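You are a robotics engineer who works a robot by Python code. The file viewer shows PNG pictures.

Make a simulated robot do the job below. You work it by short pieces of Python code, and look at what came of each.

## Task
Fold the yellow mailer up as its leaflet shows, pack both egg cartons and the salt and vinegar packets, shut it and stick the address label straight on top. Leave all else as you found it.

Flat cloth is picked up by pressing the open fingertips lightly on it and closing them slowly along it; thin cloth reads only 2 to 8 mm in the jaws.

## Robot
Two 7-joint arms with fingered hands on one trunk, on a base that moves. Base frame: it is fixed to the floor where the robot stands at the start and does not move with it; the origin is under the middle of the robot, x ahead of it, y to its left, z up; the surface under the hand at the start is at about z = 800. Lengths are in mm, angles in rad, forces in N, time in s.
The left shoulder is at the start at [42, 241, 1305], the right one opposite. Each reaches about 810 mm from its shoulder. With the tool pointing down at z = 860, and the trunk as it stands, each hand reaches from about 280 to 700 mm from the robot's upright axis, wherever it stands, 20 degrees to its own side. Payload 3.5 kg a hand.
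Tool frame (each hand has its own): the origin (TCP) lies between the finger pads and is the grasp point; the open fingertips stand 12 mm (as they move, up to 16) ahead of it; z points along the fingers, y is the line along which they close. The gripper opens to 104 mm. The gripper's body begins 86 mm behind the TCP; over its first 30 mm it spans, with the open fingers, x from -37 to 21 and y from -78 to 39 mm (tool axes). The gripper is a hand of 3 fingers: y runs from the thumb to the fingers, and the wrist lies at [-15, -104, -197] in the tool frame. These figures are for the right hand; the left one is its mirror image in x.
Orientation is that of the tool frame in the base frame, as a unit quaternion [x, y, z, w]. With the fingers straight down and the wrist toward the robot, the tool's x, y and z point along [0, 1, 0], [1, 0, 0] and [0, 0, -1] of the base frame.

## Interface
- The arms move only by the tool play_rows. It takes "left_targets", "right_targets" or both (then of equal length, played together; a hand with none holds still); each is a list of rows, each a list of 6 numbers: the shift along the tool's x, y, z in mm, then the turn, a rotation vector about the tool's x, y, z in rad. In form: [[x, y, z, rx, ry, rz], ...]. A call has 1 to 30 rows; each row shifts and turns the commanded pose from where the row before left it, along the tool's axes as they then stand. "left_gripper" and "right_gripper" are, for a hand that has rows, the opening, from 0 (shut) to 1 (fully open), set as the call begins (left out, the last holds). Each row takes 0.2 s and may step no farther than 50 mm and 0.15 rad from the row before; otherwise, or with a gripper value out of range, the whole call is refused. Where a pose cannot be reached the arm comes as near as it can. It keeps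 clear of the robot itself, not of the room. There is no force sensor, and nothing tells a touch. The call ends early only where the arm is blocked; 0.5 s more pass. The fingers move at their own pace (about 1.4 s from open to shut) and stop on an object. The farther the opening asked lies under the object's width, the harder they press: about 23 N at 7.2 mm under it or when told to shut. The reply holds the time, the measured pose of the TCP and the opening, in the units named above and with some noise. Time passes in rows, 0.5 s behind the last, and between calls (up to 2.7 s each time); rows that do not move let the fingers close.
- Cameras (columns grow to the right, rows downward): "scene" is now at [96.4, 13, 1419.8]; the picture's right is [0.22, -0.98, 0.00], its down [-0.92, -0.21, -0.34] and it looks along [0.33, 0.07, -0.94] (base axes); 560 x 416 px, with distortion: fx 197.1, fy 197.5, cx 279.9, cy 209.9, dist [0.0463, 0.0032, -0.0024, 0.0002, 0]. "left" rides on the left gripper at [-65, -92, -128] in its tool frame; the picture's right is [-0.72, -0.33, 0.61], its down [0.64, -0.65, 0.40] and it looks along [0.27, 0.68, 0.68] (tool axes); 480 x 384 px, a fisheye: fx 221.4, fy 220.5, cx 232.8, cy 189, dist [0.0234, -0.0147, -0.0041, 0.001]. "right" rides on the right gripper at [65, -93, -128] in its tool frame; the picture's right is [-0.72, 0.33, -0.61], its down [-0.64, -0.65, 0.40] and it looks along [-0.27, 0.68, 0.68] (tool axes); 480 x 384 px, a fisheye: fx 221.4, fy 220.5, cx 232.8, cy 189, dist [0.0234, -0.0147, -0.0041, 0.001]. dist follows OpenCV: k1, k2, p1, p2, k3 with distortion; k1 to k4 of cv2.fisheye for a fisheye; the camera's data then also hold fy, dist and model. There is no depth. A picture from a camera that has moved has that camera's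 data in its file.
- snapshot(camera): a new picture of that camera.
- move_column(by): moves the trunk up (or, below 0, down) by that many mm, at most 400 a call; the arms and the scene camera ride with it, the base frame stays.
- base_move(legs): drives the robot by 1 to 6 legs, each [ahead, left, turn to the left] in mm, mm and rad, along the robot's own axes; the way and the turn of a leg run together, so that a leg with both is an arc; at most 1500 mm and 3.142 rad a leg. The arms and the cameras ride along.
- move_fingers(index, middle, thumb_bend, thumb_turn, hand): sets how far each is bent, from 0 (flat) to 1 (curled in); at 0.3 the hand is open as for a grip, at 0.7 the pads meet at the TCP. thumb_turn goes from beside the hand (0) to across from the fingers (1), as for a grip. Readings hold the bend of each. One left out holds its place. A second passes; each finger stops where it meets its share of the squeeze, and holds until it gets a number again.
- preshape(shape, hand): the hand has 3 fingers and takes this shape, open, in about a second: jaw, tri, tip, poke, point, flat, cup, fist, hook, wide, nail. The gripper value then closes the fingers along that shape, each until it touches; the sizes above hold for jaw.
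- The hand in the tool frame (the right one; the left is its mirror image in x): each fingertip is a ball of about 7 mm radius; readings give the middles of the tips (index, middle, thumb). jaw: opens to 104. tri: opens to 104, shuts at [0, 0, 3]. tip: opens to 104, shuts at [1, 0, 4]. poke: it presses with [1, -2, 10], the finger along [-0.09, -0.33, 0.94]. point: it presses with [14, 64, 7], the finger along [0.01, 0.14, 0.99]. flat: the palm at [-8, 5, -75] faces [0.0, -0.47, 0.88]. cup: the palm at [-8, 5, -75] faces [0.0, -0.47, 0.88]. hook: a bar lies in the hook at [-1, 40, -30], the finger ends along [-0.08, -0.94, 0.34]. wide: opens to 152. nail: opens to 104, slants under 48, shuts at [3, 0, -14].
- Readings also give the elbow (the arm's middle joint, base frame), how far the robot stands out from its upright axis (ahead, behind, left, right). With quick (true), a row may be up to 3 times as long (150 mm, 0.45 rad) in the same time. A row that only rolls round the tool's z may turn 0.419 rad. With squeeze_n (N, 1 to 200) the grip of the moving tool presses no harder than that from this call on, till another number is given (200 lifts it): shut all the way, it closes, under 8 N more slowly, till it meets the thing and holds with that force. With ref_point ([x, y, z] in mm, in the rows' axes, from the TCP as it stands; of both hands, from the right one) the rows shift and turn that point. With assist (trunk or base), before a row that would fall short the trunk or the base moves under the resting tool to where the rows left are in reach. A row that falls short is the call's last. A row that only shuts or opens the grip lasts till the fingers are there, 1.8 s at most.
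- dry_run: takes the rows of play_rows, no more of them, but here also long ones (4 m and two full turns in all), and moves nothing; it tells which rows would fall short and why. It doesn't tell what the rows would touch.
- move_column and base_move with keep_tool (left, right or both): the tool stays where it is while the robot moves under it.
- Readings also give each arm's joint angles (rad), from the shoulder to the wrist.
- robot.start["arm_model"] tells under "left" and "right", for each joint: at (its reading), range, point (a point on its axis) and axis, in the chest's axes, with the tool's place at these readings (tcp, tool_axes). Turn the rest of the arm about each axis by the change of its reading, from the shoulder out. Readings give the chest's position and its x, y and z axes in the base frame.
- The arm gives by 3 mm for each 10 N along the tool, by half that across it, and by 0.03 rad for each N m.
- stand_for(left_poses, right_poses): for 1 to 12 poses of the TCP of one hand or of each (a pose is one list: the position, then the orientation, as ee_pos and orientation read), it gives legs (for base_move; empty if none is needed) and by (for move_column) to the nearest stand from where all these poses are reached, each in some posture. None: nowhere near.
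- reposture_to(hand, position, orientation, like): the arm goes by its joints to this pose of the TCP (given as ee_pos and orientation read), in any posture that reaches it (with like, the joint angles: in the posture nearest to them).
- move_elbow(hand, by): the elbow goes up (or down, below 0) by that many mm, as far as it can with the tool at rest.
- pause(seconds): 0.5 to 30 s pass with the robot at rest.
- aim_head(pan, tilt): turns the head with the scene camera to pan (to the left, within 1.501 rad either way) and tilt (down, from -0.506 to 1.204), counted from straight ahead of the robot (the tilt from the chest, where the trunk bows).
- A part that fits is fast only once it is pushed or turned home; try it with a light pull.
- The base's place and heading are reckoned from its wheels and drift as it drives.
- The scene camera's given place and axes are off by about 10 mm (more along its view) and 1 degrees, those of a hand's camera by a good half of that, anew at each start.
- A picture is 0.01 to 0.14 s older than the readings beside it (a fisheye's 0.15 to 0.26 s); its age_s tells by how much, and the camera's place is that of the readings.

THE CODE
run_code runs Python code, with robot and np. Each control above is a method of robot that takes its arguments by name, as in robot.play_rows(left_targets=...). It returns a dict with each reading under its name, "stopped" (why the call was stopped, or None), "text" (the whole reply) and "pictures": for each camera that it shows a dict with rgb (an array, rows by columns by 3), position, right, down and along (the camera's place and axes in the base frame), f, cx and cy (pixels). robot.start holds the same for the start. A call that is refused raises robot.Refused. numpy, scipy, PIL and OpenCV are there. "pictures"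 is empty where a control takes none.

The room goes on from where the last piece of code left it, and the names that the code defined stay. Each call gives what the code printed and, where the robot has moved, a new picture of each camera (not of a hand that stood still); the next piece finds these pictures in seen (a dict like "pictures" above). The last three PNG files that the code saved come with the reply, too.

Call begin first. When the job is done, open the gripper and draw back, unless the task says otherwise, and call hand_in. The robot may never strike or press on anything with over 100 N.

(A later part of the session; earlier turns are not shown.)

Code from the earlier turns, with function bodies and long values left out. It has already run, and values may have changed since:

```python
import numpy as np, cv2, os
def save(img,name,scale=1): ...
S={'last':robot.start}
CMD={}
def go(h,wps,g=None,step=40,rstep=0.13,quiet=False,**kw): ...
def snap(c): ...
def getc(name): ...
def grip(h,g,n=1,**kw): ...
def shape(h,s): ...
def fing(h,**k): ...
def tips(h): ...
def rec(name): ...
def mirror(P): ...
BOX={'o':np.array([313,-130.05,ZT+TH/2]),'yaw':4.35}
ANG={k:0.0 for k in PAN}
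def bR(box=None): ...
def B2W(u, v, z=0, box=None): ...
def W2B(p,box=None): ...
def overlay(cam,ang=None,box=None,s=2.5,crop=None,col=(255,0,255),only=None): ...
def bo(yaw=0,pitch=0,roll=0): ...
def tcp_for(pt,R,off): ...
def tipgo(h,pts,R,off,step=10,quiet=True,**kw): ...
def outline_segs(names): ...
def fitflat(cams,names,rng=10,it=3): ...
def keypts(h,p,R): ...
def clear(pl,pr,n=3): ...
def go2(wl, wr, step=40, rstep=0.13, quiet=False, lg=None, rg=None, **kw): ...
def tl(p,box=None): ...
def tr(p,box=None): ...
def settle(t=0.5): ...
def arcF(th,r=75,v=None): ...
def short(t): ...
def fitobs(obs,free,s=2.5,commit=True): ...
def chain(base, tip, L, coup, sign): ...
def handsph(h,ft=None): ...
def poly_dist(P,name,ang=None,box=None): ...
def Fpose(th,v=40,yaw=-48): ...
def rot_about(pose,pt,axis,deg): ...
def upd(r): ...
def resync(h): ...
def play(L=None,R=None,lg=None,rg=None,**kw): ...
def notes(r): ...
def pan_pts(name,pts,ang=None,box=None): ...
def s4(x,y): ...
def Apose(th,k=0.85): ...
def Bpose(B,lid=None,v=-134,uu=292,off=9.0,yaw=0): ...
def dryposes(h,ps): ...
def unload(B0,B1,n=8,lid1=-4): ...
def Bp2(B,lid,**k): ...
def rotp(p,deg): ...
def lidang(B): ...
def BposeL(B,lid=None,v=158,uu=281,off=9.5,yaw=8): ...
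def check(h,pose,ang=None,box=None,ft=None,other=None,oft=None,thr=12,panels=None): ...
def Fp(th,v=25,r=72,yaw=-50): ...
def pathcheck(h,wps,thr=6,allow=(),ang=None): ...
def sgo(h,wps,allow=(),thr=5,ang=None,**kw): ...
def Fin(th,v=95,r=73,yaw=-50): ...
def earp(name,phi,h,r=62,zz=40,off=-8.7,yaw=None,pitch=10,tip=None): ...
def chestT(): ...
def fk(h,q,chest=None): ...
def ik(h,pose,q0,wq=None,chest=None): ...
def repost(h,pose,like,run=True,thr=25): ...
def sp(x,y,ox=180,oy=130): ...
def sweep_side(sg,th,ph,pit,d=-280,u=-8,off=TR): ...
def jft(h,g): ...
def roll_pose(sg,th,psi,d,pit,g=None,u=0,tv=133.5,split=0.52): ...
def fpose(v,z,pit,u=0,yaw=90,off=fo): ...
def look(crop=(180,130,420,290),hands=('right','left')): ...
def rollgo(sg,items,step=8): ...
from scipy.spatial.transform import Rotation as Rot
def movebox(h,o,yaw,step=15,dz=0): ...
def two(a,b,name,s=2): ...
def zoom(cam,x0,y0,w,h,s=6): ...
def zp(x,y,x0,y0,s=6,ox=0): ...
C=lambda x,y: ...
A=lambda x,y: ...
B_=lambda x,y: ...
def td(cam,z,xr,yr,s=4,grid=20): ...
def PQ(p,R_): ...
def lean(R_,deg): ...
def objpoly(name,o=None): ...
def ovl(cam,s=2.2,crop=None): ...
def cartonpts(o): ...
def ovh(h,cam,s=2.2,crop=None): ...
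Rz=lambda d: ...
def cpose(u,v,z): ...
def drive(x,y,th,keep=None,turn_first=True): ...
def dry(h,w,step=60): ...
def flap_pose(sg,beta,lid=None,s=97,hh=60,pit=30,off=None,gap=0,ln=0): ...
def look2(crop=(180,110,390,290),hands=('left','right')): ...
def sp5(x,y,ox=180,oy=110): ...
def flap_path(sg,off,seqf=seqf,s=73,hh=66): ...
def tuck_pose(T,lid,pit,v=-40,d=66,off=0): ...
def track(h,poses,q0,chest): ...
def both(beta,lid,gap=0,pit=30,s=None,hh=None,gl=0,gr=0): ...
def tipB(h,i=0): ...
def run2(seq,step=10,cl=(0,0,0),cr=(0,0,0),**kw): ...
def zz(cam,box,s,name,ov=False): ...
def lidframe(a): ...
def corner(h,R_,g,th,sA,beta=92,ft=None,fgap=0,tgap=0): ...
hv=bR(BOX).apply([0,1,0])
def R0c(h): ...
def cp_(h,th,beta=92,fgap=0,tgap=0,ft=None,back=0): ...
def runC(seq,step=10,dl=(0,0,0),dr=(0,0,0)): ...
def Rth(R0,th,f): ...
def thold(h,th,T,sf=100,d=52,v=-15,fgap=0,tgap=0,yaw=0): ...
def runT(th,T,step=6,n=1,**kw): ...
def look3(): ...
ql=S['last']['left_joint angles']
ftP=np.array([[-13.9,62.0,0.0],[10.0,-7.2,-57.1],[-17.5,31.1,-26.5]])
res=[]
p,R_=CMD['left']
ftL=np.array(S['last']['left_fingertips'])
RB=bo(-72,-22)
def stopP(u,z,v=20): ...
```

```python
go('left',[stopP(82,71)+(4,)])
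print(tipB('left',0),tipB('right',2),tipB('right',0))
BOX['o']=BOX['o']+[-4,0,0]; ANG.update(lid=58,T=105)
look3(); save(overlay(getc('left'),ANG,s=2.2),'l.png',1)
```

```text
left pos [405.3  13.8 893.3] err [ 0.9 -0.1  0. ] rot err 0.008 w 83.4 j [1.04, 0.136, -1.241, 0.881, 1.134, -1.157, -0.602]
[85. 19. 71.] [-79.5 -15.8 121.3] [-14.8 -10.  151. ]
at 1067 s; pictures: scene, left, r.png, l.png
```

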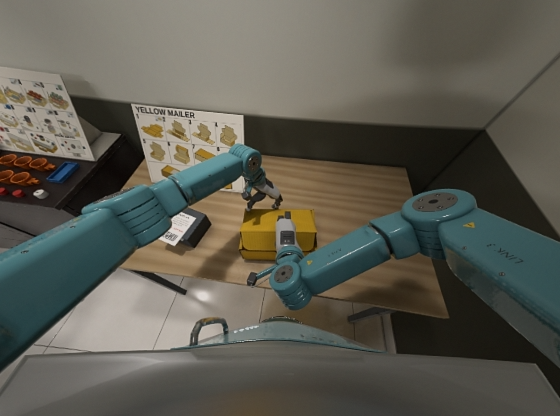

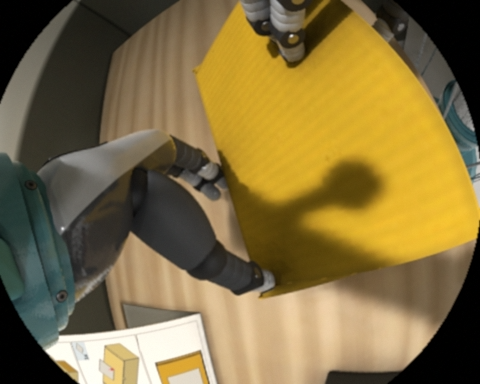

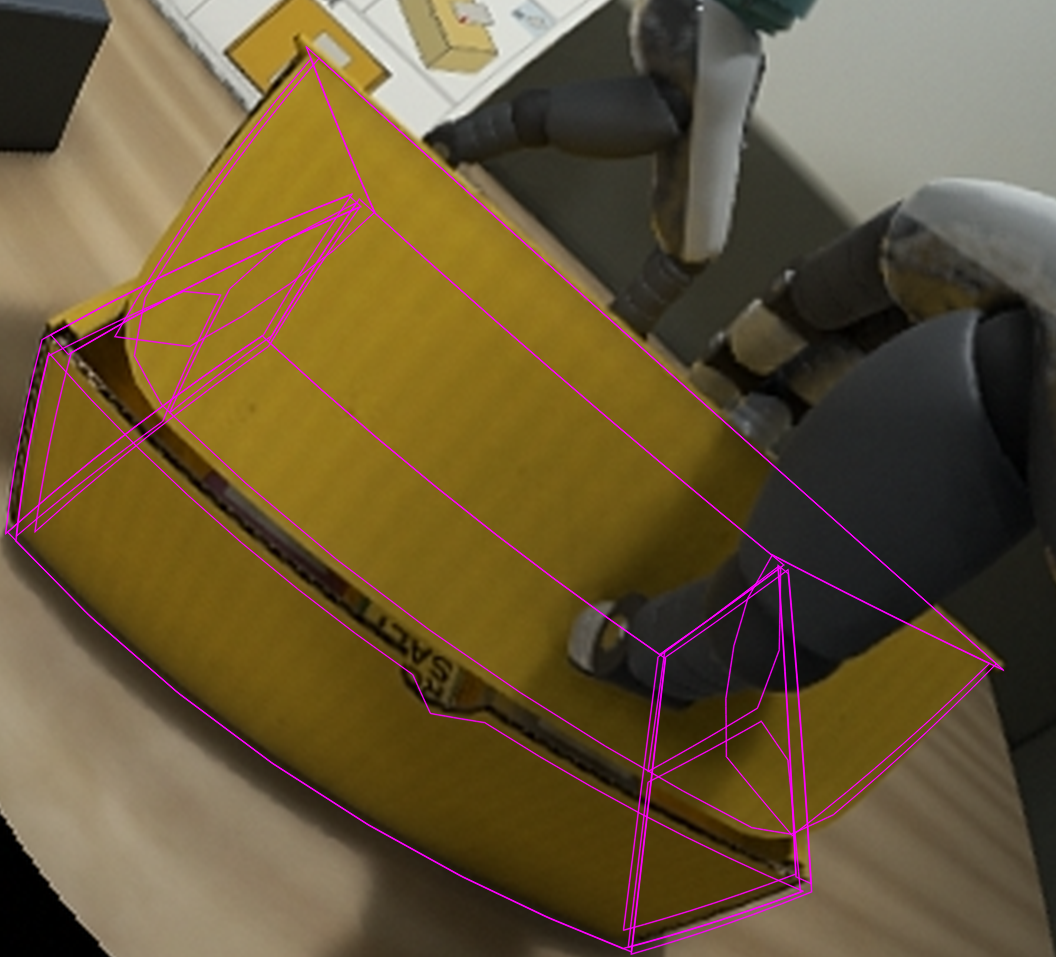

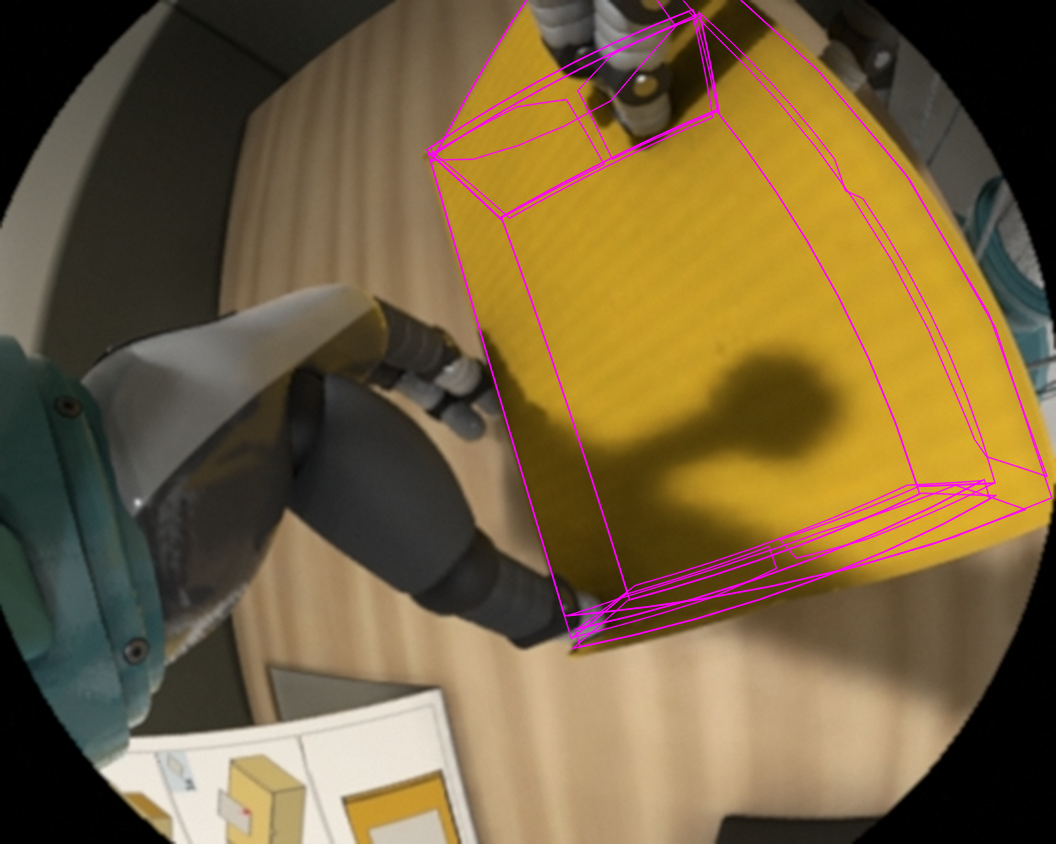

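```python
BOX['o']=BOX['o']+[2.3,0,0]
p,R_=CMD['right']
go('right',[(p+[7,0,0],R_,3)])
print(tipB('left',0),tipB('right',2),tipB('right',0))
ANG.update(lid=58,T=105)
look3(); save(overlay(getc('left'),ANG,s=2.2),'l.png',1)
```

```text
right pos [287.7 -63.7 940.6] err [-2.3  0.5  1.6] rot err 0.004 w 57.7 j [1.054, 0.201, -2.009, 1.887, -0.145, -1.737, 1.986]
[86.3 19.4 71. ] [-72.8 -14.8 122. ] [ -5.9  -9.8 151.8]
at 1068 s; pictures: scene, right, r.png, l.png
```

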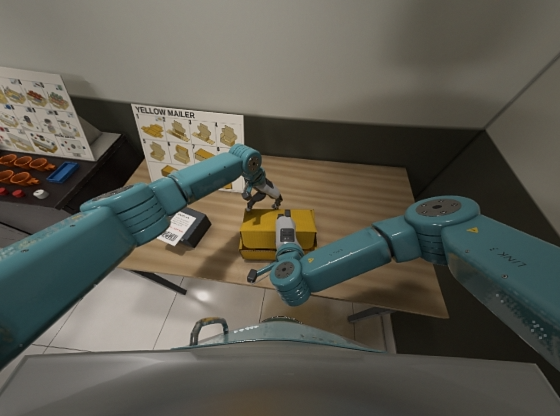

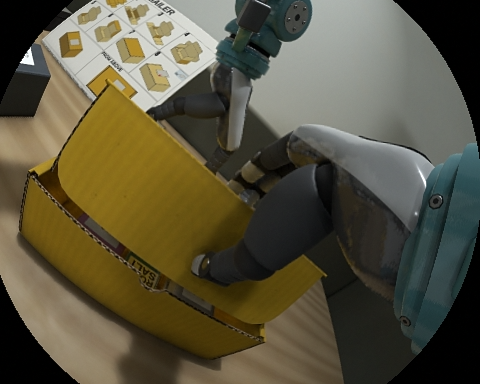

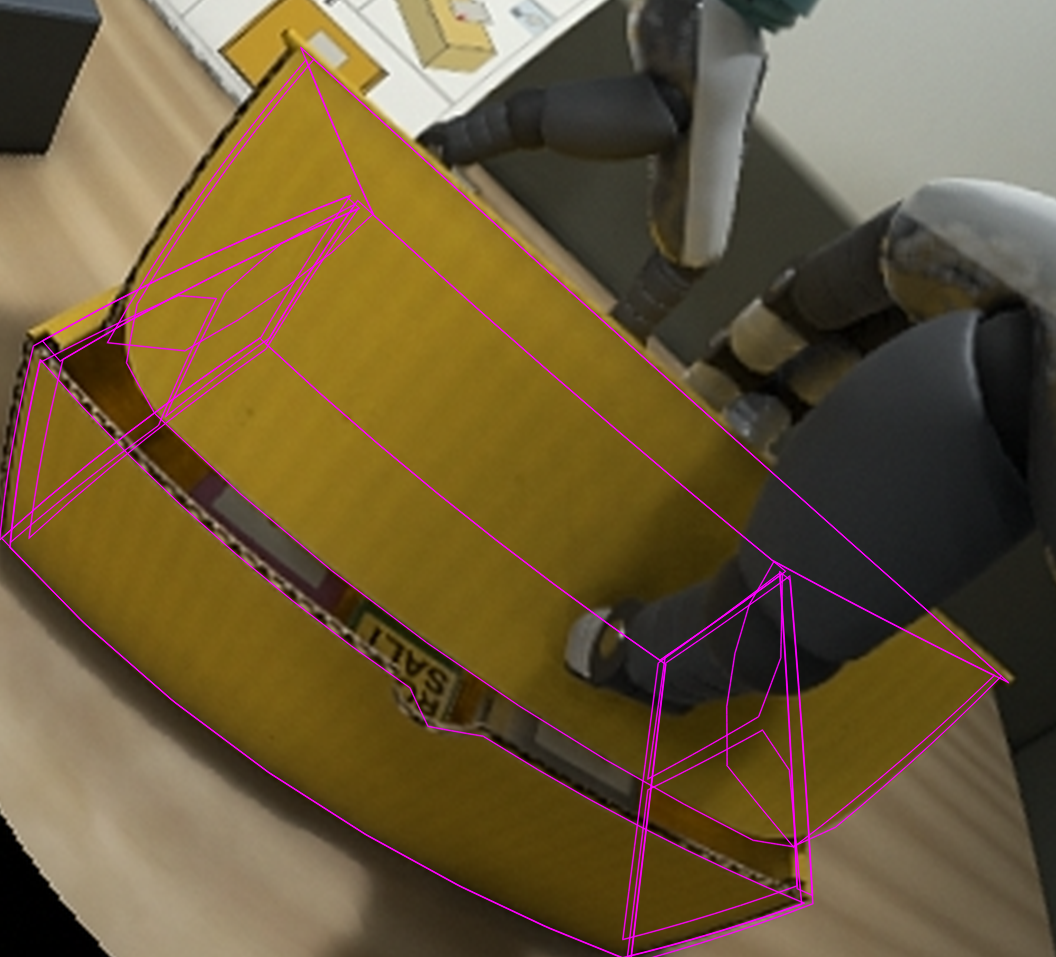

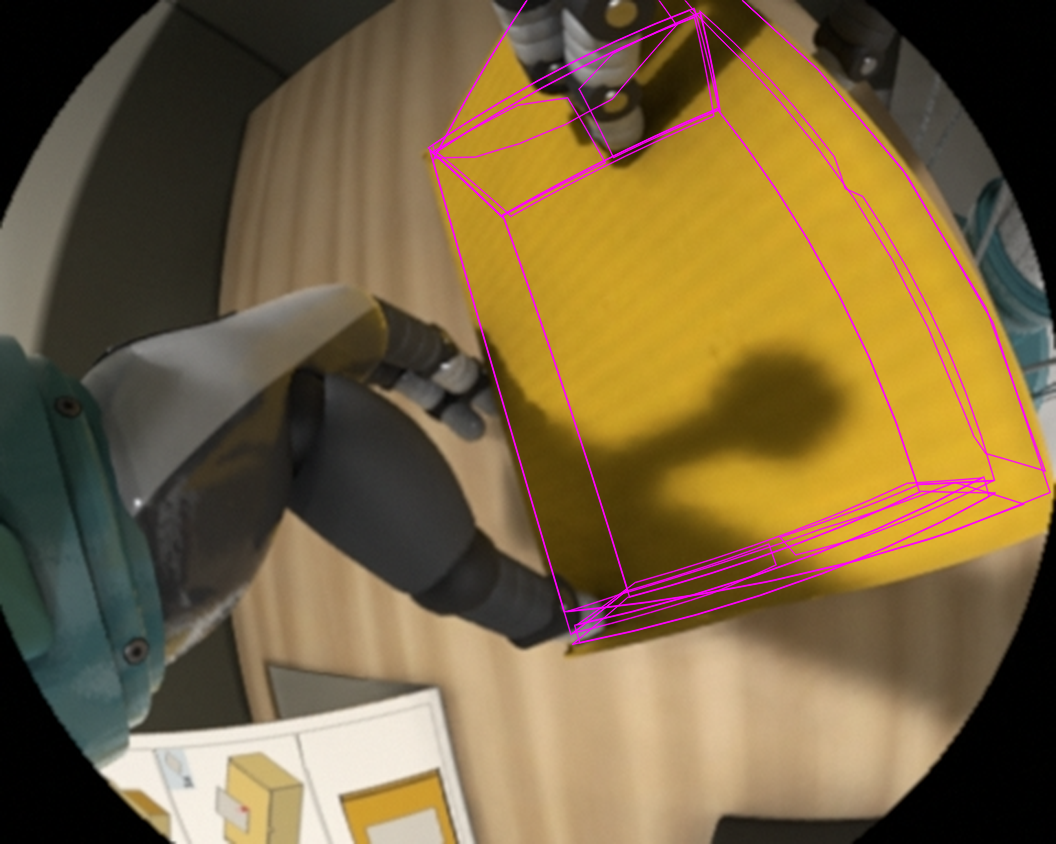

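```python
def about_hinge(h,deg):
    O,E=lidframe(ANG); Q=Rot.from_rotvec(-hv*np.radians(deg)); p,R_=CMD[h]
    return (O+Q.apply(p-O),Q*R_)
go('right',[about_hinge('right',3)+(4,),about_hinge('right',6.5)+(4,)])
ANG.update(lid=64,T=105)
print(tipB('left',0),tipB('right',2),tipB('right',0),W2B(pan_pts('T',[(394,0,-1.4)])[0]))
look3()
```

```text
right pos [283.2 -62.9 927.5] err [-1.5  1.2  2. ] rot err 0.009 w 56.4 j [0.918, 0.208, -1.984, 1.819, -0.37, -1.749, 1.941]
[85.1 20.2 71. ] [-72.6 -15.5 106.3] [-11.8  -9.  142.2] [-74.8  -0.   76.2]
at 1069 s; pictures: scene, right, l.png, r.png
```

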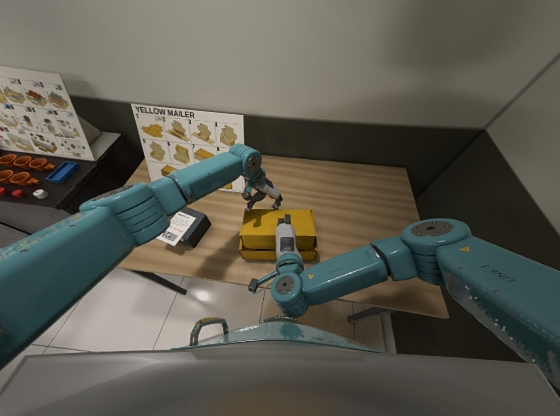

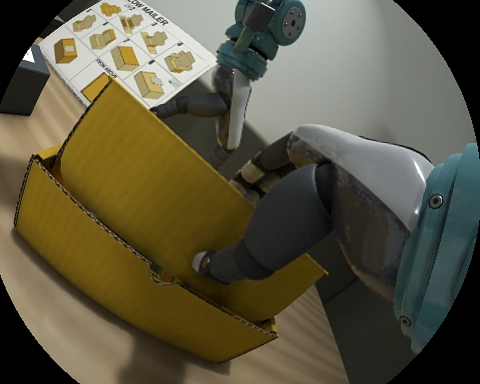

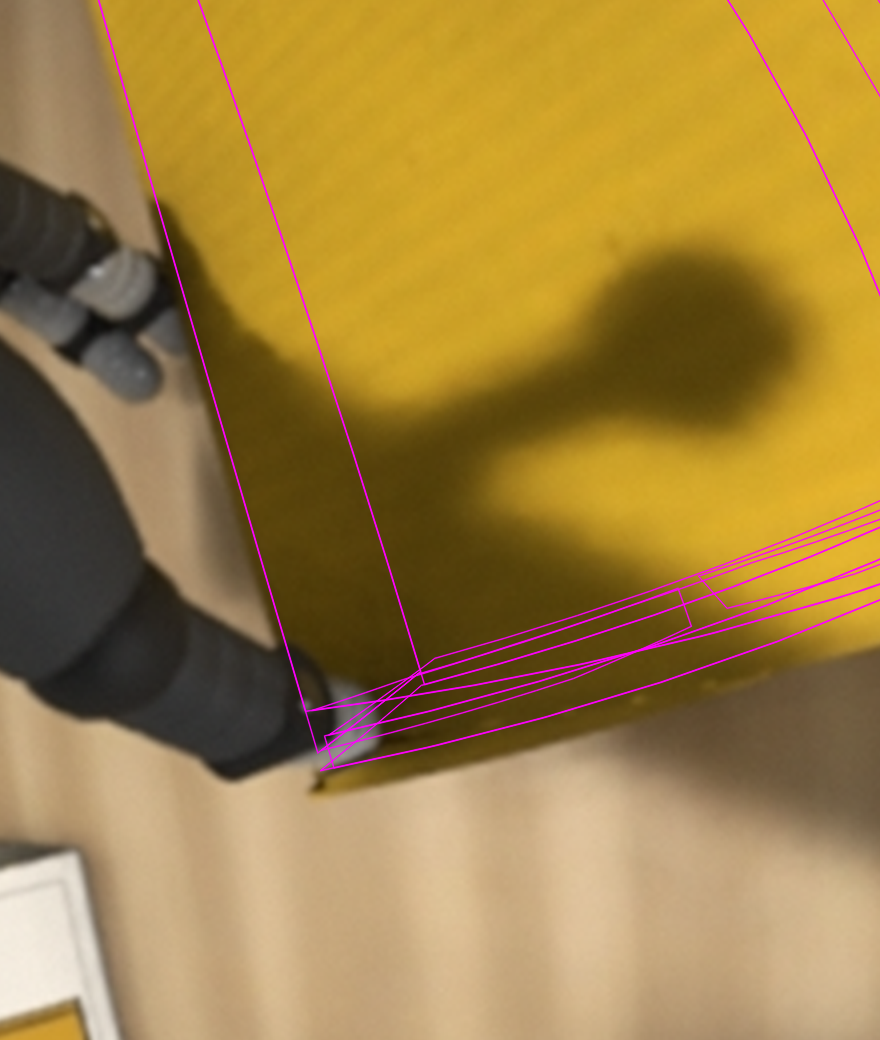

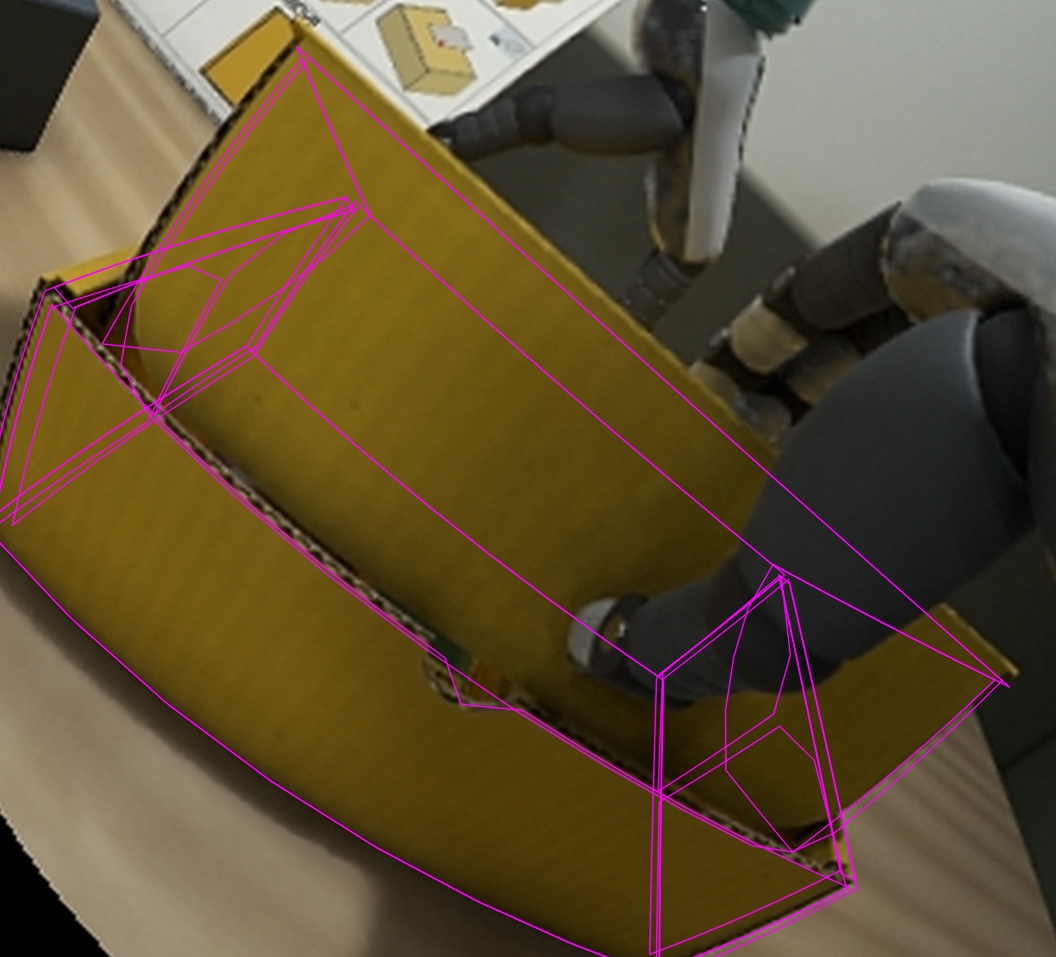

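```python
P=about_hinge('right',4.2); P=(P[0]+[-1.5,0,0],P[1])
print(check('right',P,thr=10,panels=['F']))
go('right',[P+(4,)])
ANG.update(lid=66.5,T=104)
print(tipB('left',0),tipB('right',2),tipB('right',0),W2B(pan_pts('T',[(394,0,-1.4)])[0]))
snap('right'); save(overlay(getc('right'),ANG,s=3.3,crop=(0,50,340,384)),'r.png',1)
```

```text
{'th3-F': 3.0}
right pos [278.6 -63.  917.7] err [-2.   1.1  1.2] rot err 0.002 w 56.9 j [0.815, 0.211, -1.96, 1.751, -0.536, -1.738, 1.92]
[85.2 20.2 71.6] [-75.5 -15.6  94.3] [-16.6  -8.7 134.9] [-75.6  -0.   69.7]
at 1070 s; pictures: scene, right, r.png
```

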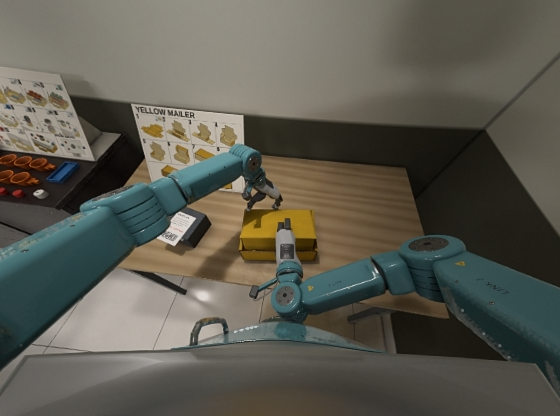

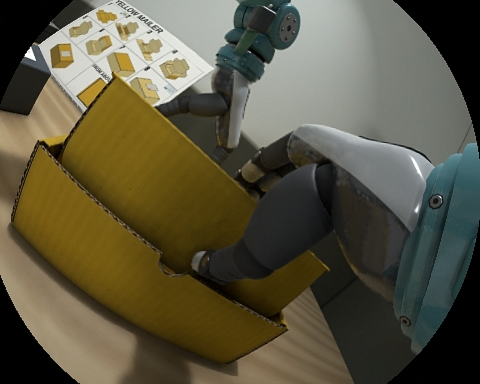

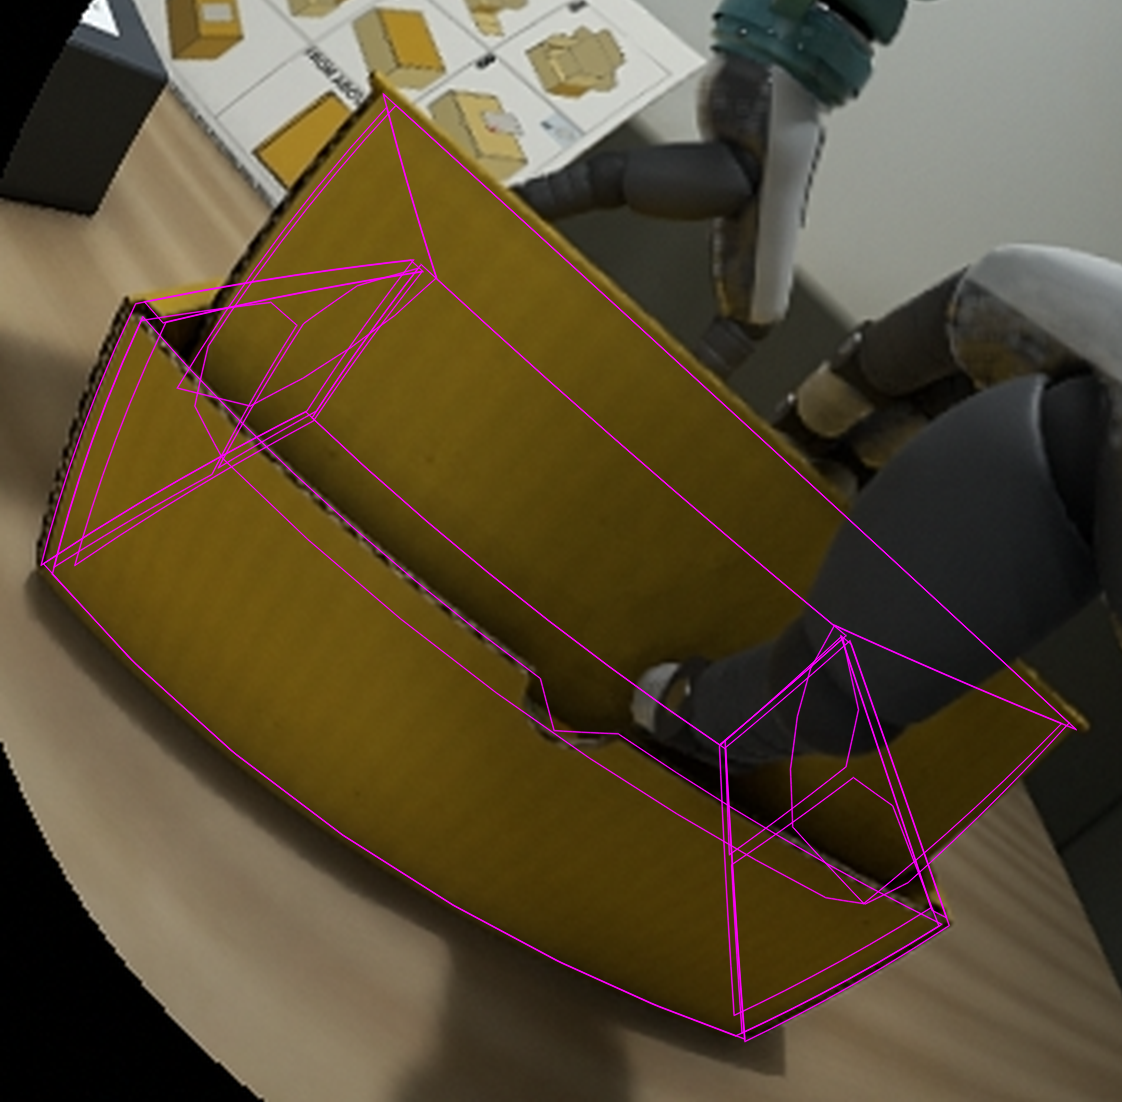

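```python
ftR=np.array(S['last']['right_fingertips']); fmid=(ftR[0]+ftR[1])/2
p,R_=CMD['right']; O,E=lidframe(ANG); fl=(p+R_.apply(fmid)-O)@E.T; print(fl,np.degrees(np.arcsin(R_.apply([0,1,0])[2])))
def lidpress(th,pit,s=None,n=None):
    a=dict(ANG); a['lid']=th; O,E=lidframe(a); R2=bo(0,pit)
    f=np.array([s or fl[0],fl[1],fl[2] if n is None else n])
    return (O+f@E-R2.apply(fmid),R2),a
for th,pit in [(67,25),(68,12),(72,5),(80,3),(90,0)]:
    P,a=lidpress(th,pit); a['T']=90+(90-th)*0.5; print(th,check('right',P,a,other=CMD['left'],thr=10,panels=['F','T','lid']))
go('right',[lidpress(*q)[0]+(5,) for q in [(67,25),(68,12),(72,5),(80,3)]],rstep=0.08)
ANG.update(lid=78,T=96)
print(tipB('right',2),tipB('right',0))
look2()
```

```text
[105.4 -18.3  -7. ] 35.39513941362409
67 {'idx3-lid': -1.6, 'mid3-lid': -1.5, 'th3-T': 1.1}
68 {'idx3-lid': -1.7, 'mid3-lid': -1.5, 'th3-T': 9.3}
72 {'idx3-lid': -1.7, 'mid3-lid': -1.4}
80 {'idx3-lid': -1.8, 'mid3-lid': -1.4}
90 {'idx3-lid': -1.8, 'mid3-lid': -1.3}
right pos [264.9 -62.9 913.7] err [-2.6  1.   0.8] rot err 0.003 w 56.6 j [0.881, 0.29, -1.658, 1.881, 0.112, -1.587, 1.662]
[-97.5 -15.6 108.3] [-26.4  -8.7 110.8]
at 1073 s; pictures: scene, right, s.png, l.png, r.png
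```

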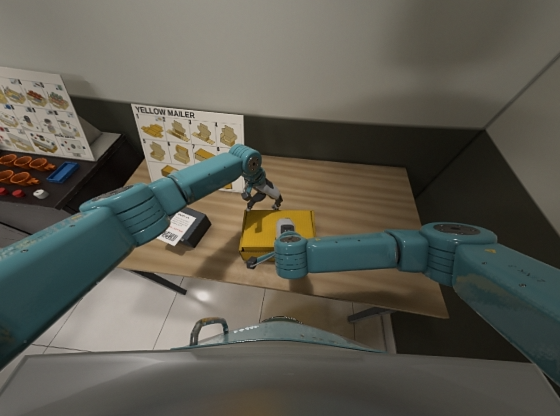

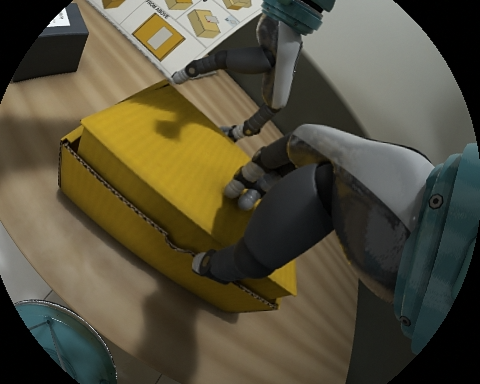

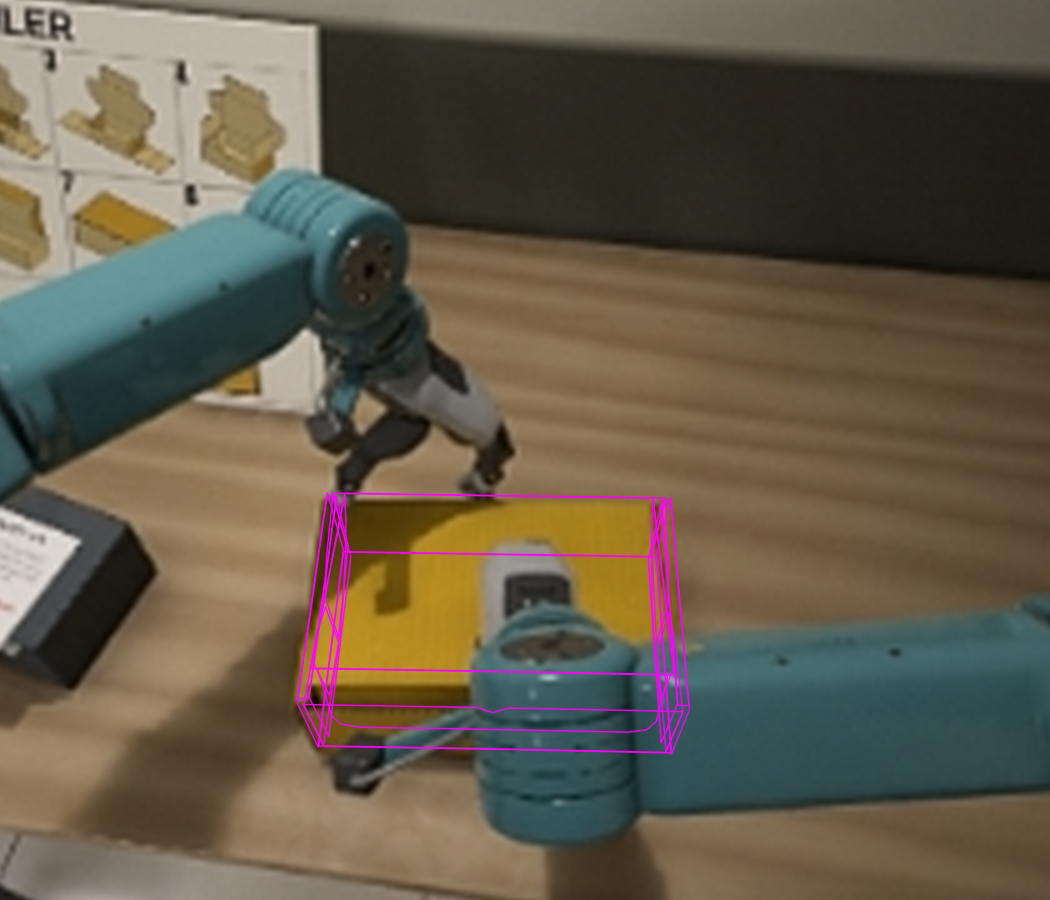

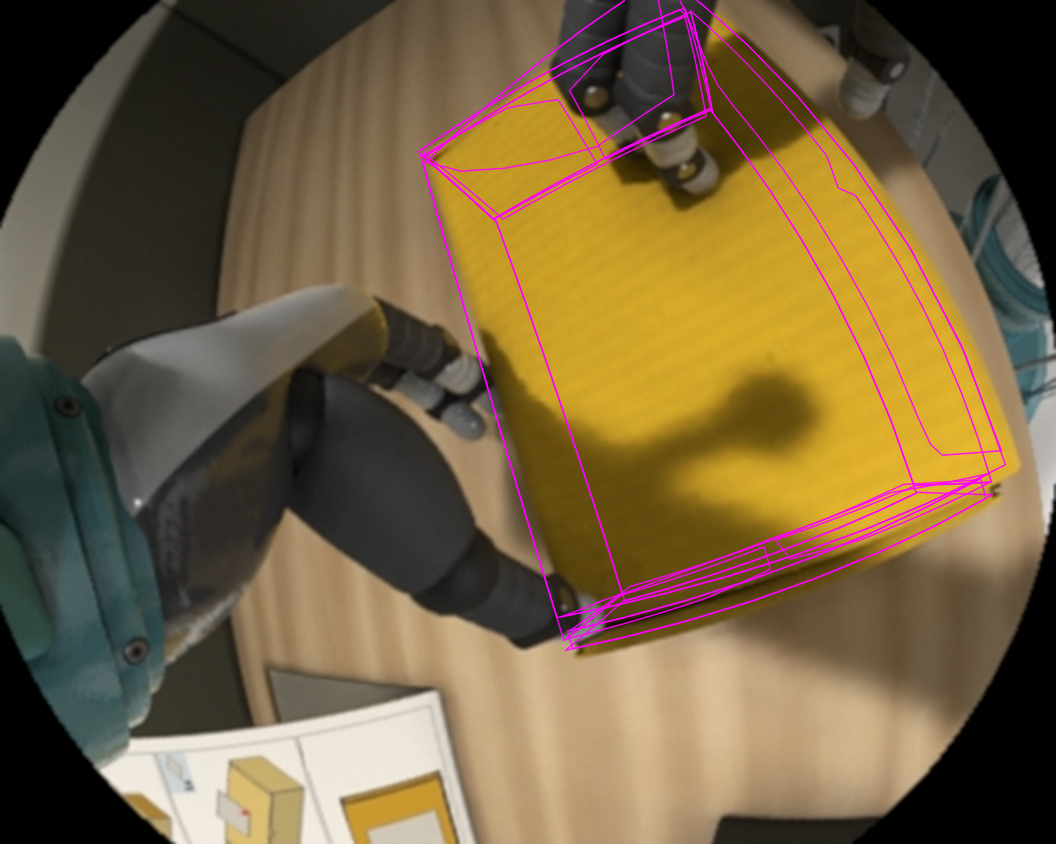

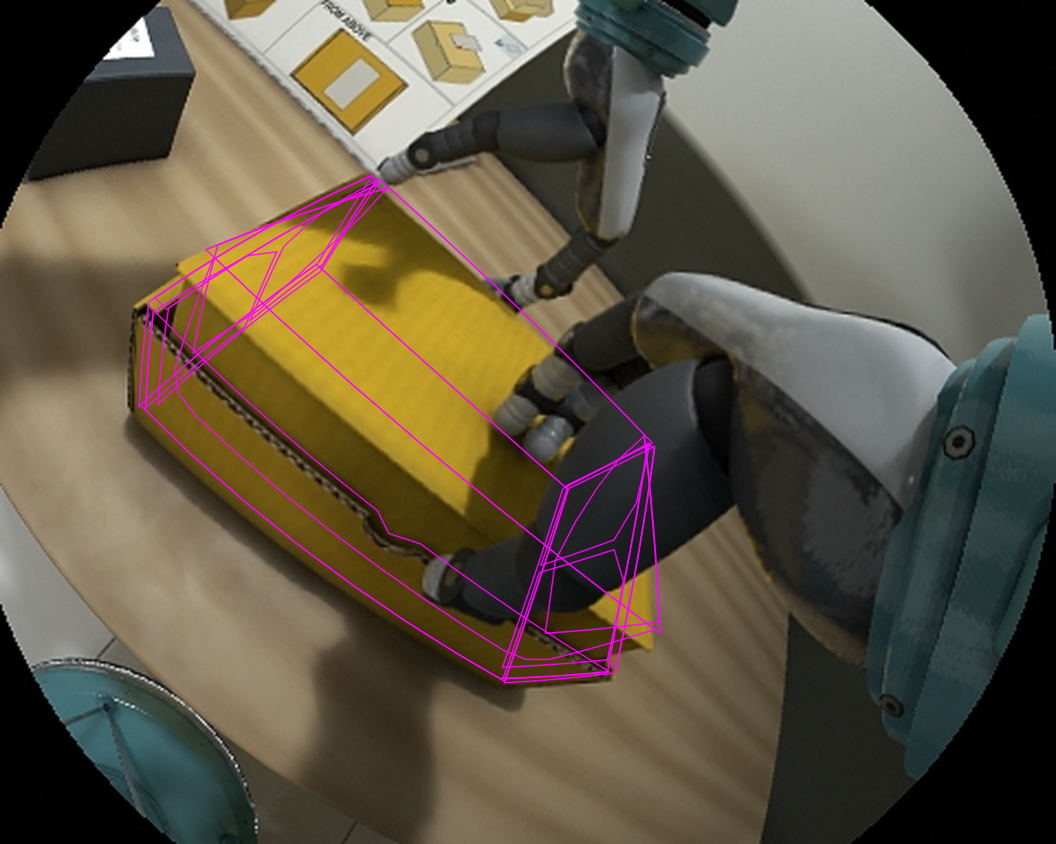

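```python
BOX['o']=BOX['o']+[-4,0.5,0]; ANG['lid']=80.5
p,R_=CMD['right']; O,E=lidframe(ANG); fl=(p+R_.apply(fmid)-O)@E.T; print(fl)
go('right',[lidpress(*q)[0]+(4,) for q in [(85,0),(90.5,-3)]],rstep=0.08)
ANG.update(lid=90,T=88)
print(tipB('right',2),tipB('right',0),tipB('right',1))
look2()
```

```text
[101.4 -18.7  -8.6]
right pos [262.9 -62.4 901.3] err [-2.2  1.5  2.2] rot err 0.007 w 56.4 j [0.876, 0.284, -1.618, 1.826, 0.22, -1.536, 1.611]
[-95.8 -15.7  99.5] [-24.9  -8.6  94.8] [-25.1 -25.6  95.4]
at 1074 s; pictures: scene, right, s.png, l.png, r.png
```

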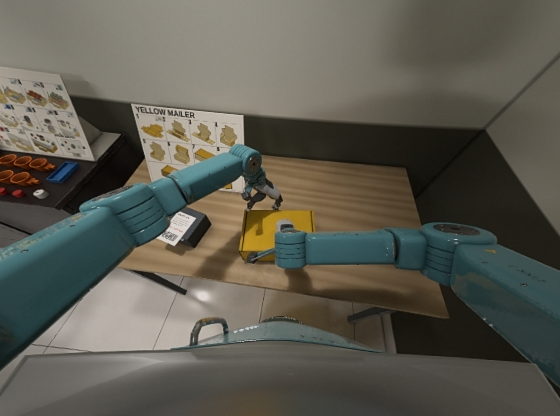

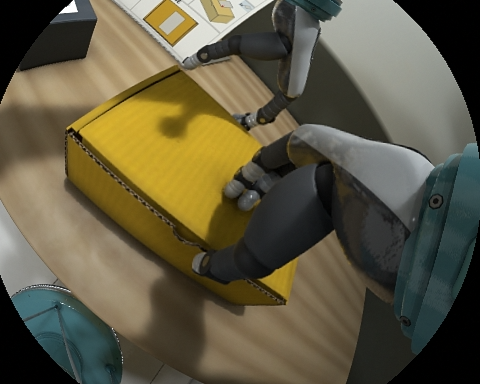

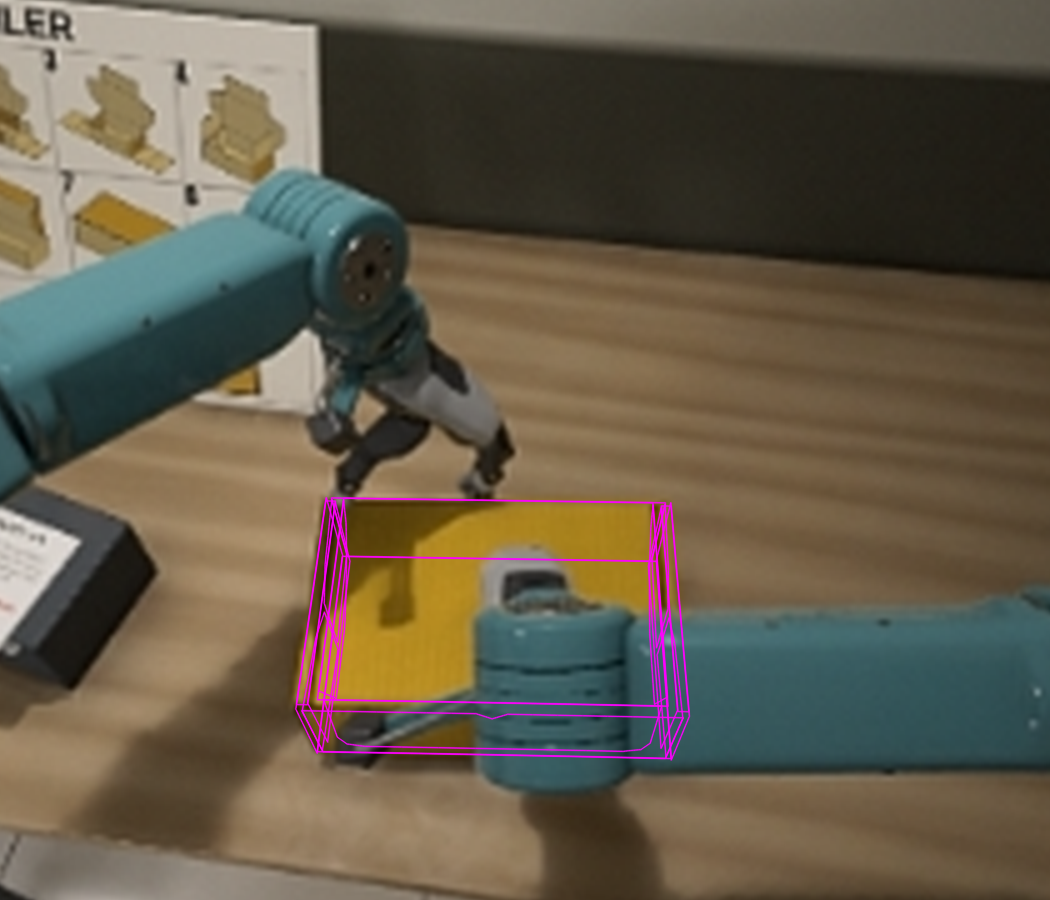

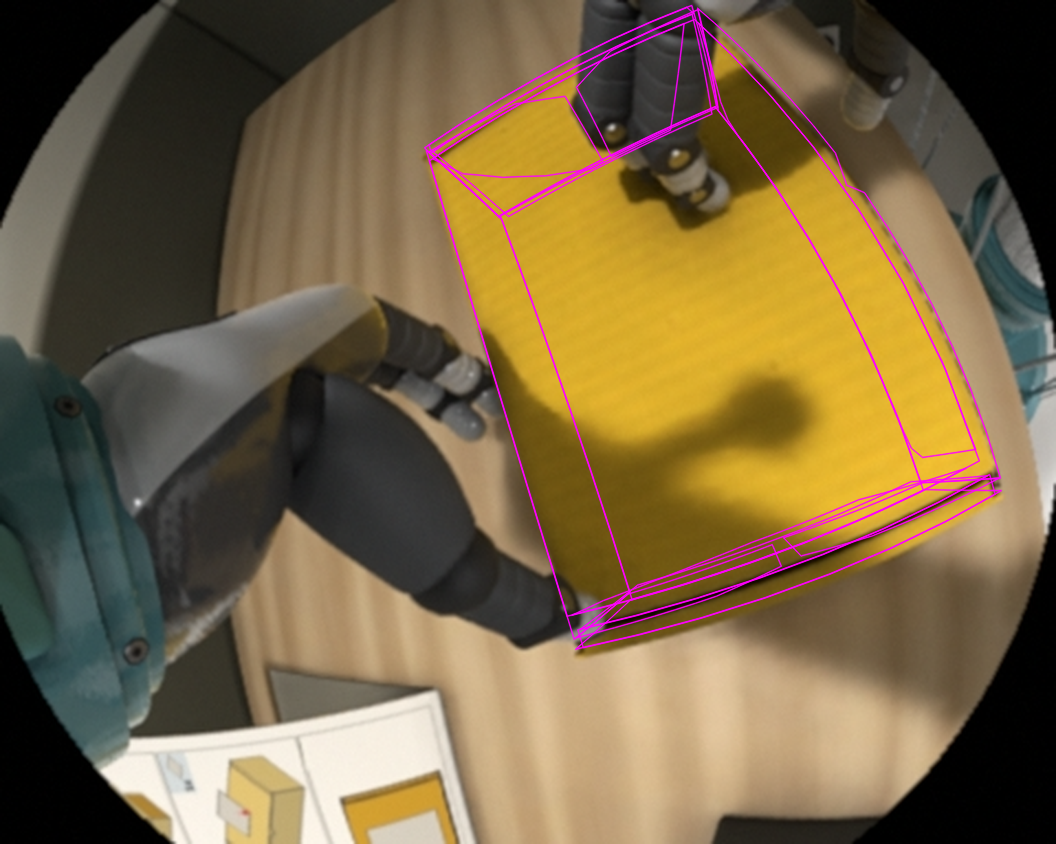

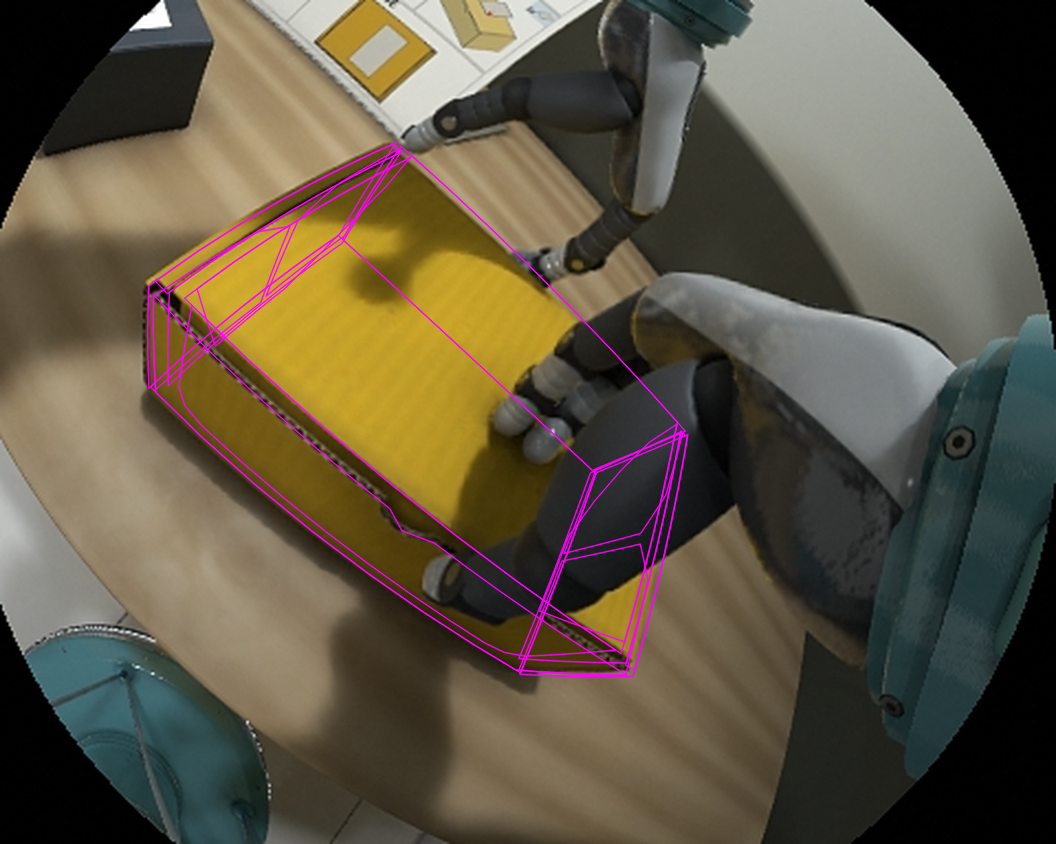

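```python
p,R_=CMD['right']
go('right',[(p+[0,0,-2.5],R_,2)]); print(tipB('right',0),tipB('right',1))
upd(robot.pause(seconds=1.5))
snap('right'); save(zoom(getc('right'),40,50,280,280,4),'r0.png',1)
go('right',[(p+[0,0,4],R_,3),(p+[0,0,30],R_,10)])
upd(robot.pause(seconds=2))
snap('right'); snap('left'); save(zoom(getc('right'),40,50,280,280,4),'r.png',1); save(zoom(getc('left'),180,0,300,320,3),'l.png',1)
```

```text
right pos [262.3 -63.9 899.2] err [-2.8  0.   2.6] rot err 0.006 w 56.4 j [0.873, 0.284, -1.62, 1.82, 0.216, -1.531, 1.613]
[-25.5 -10.1  92.7] [-25.7 -27.1  93.3]
right pos [262.8 -63.5 930.6] err [-2.3  0.4  1.5] rot err 0.007 w 56.8 j [0.902, 0.295, -1.574, 1.904, 0.26, -1.611, 1.588]
at 1080 s; pictures: scene, right, r0.png, r.png, l.png
```

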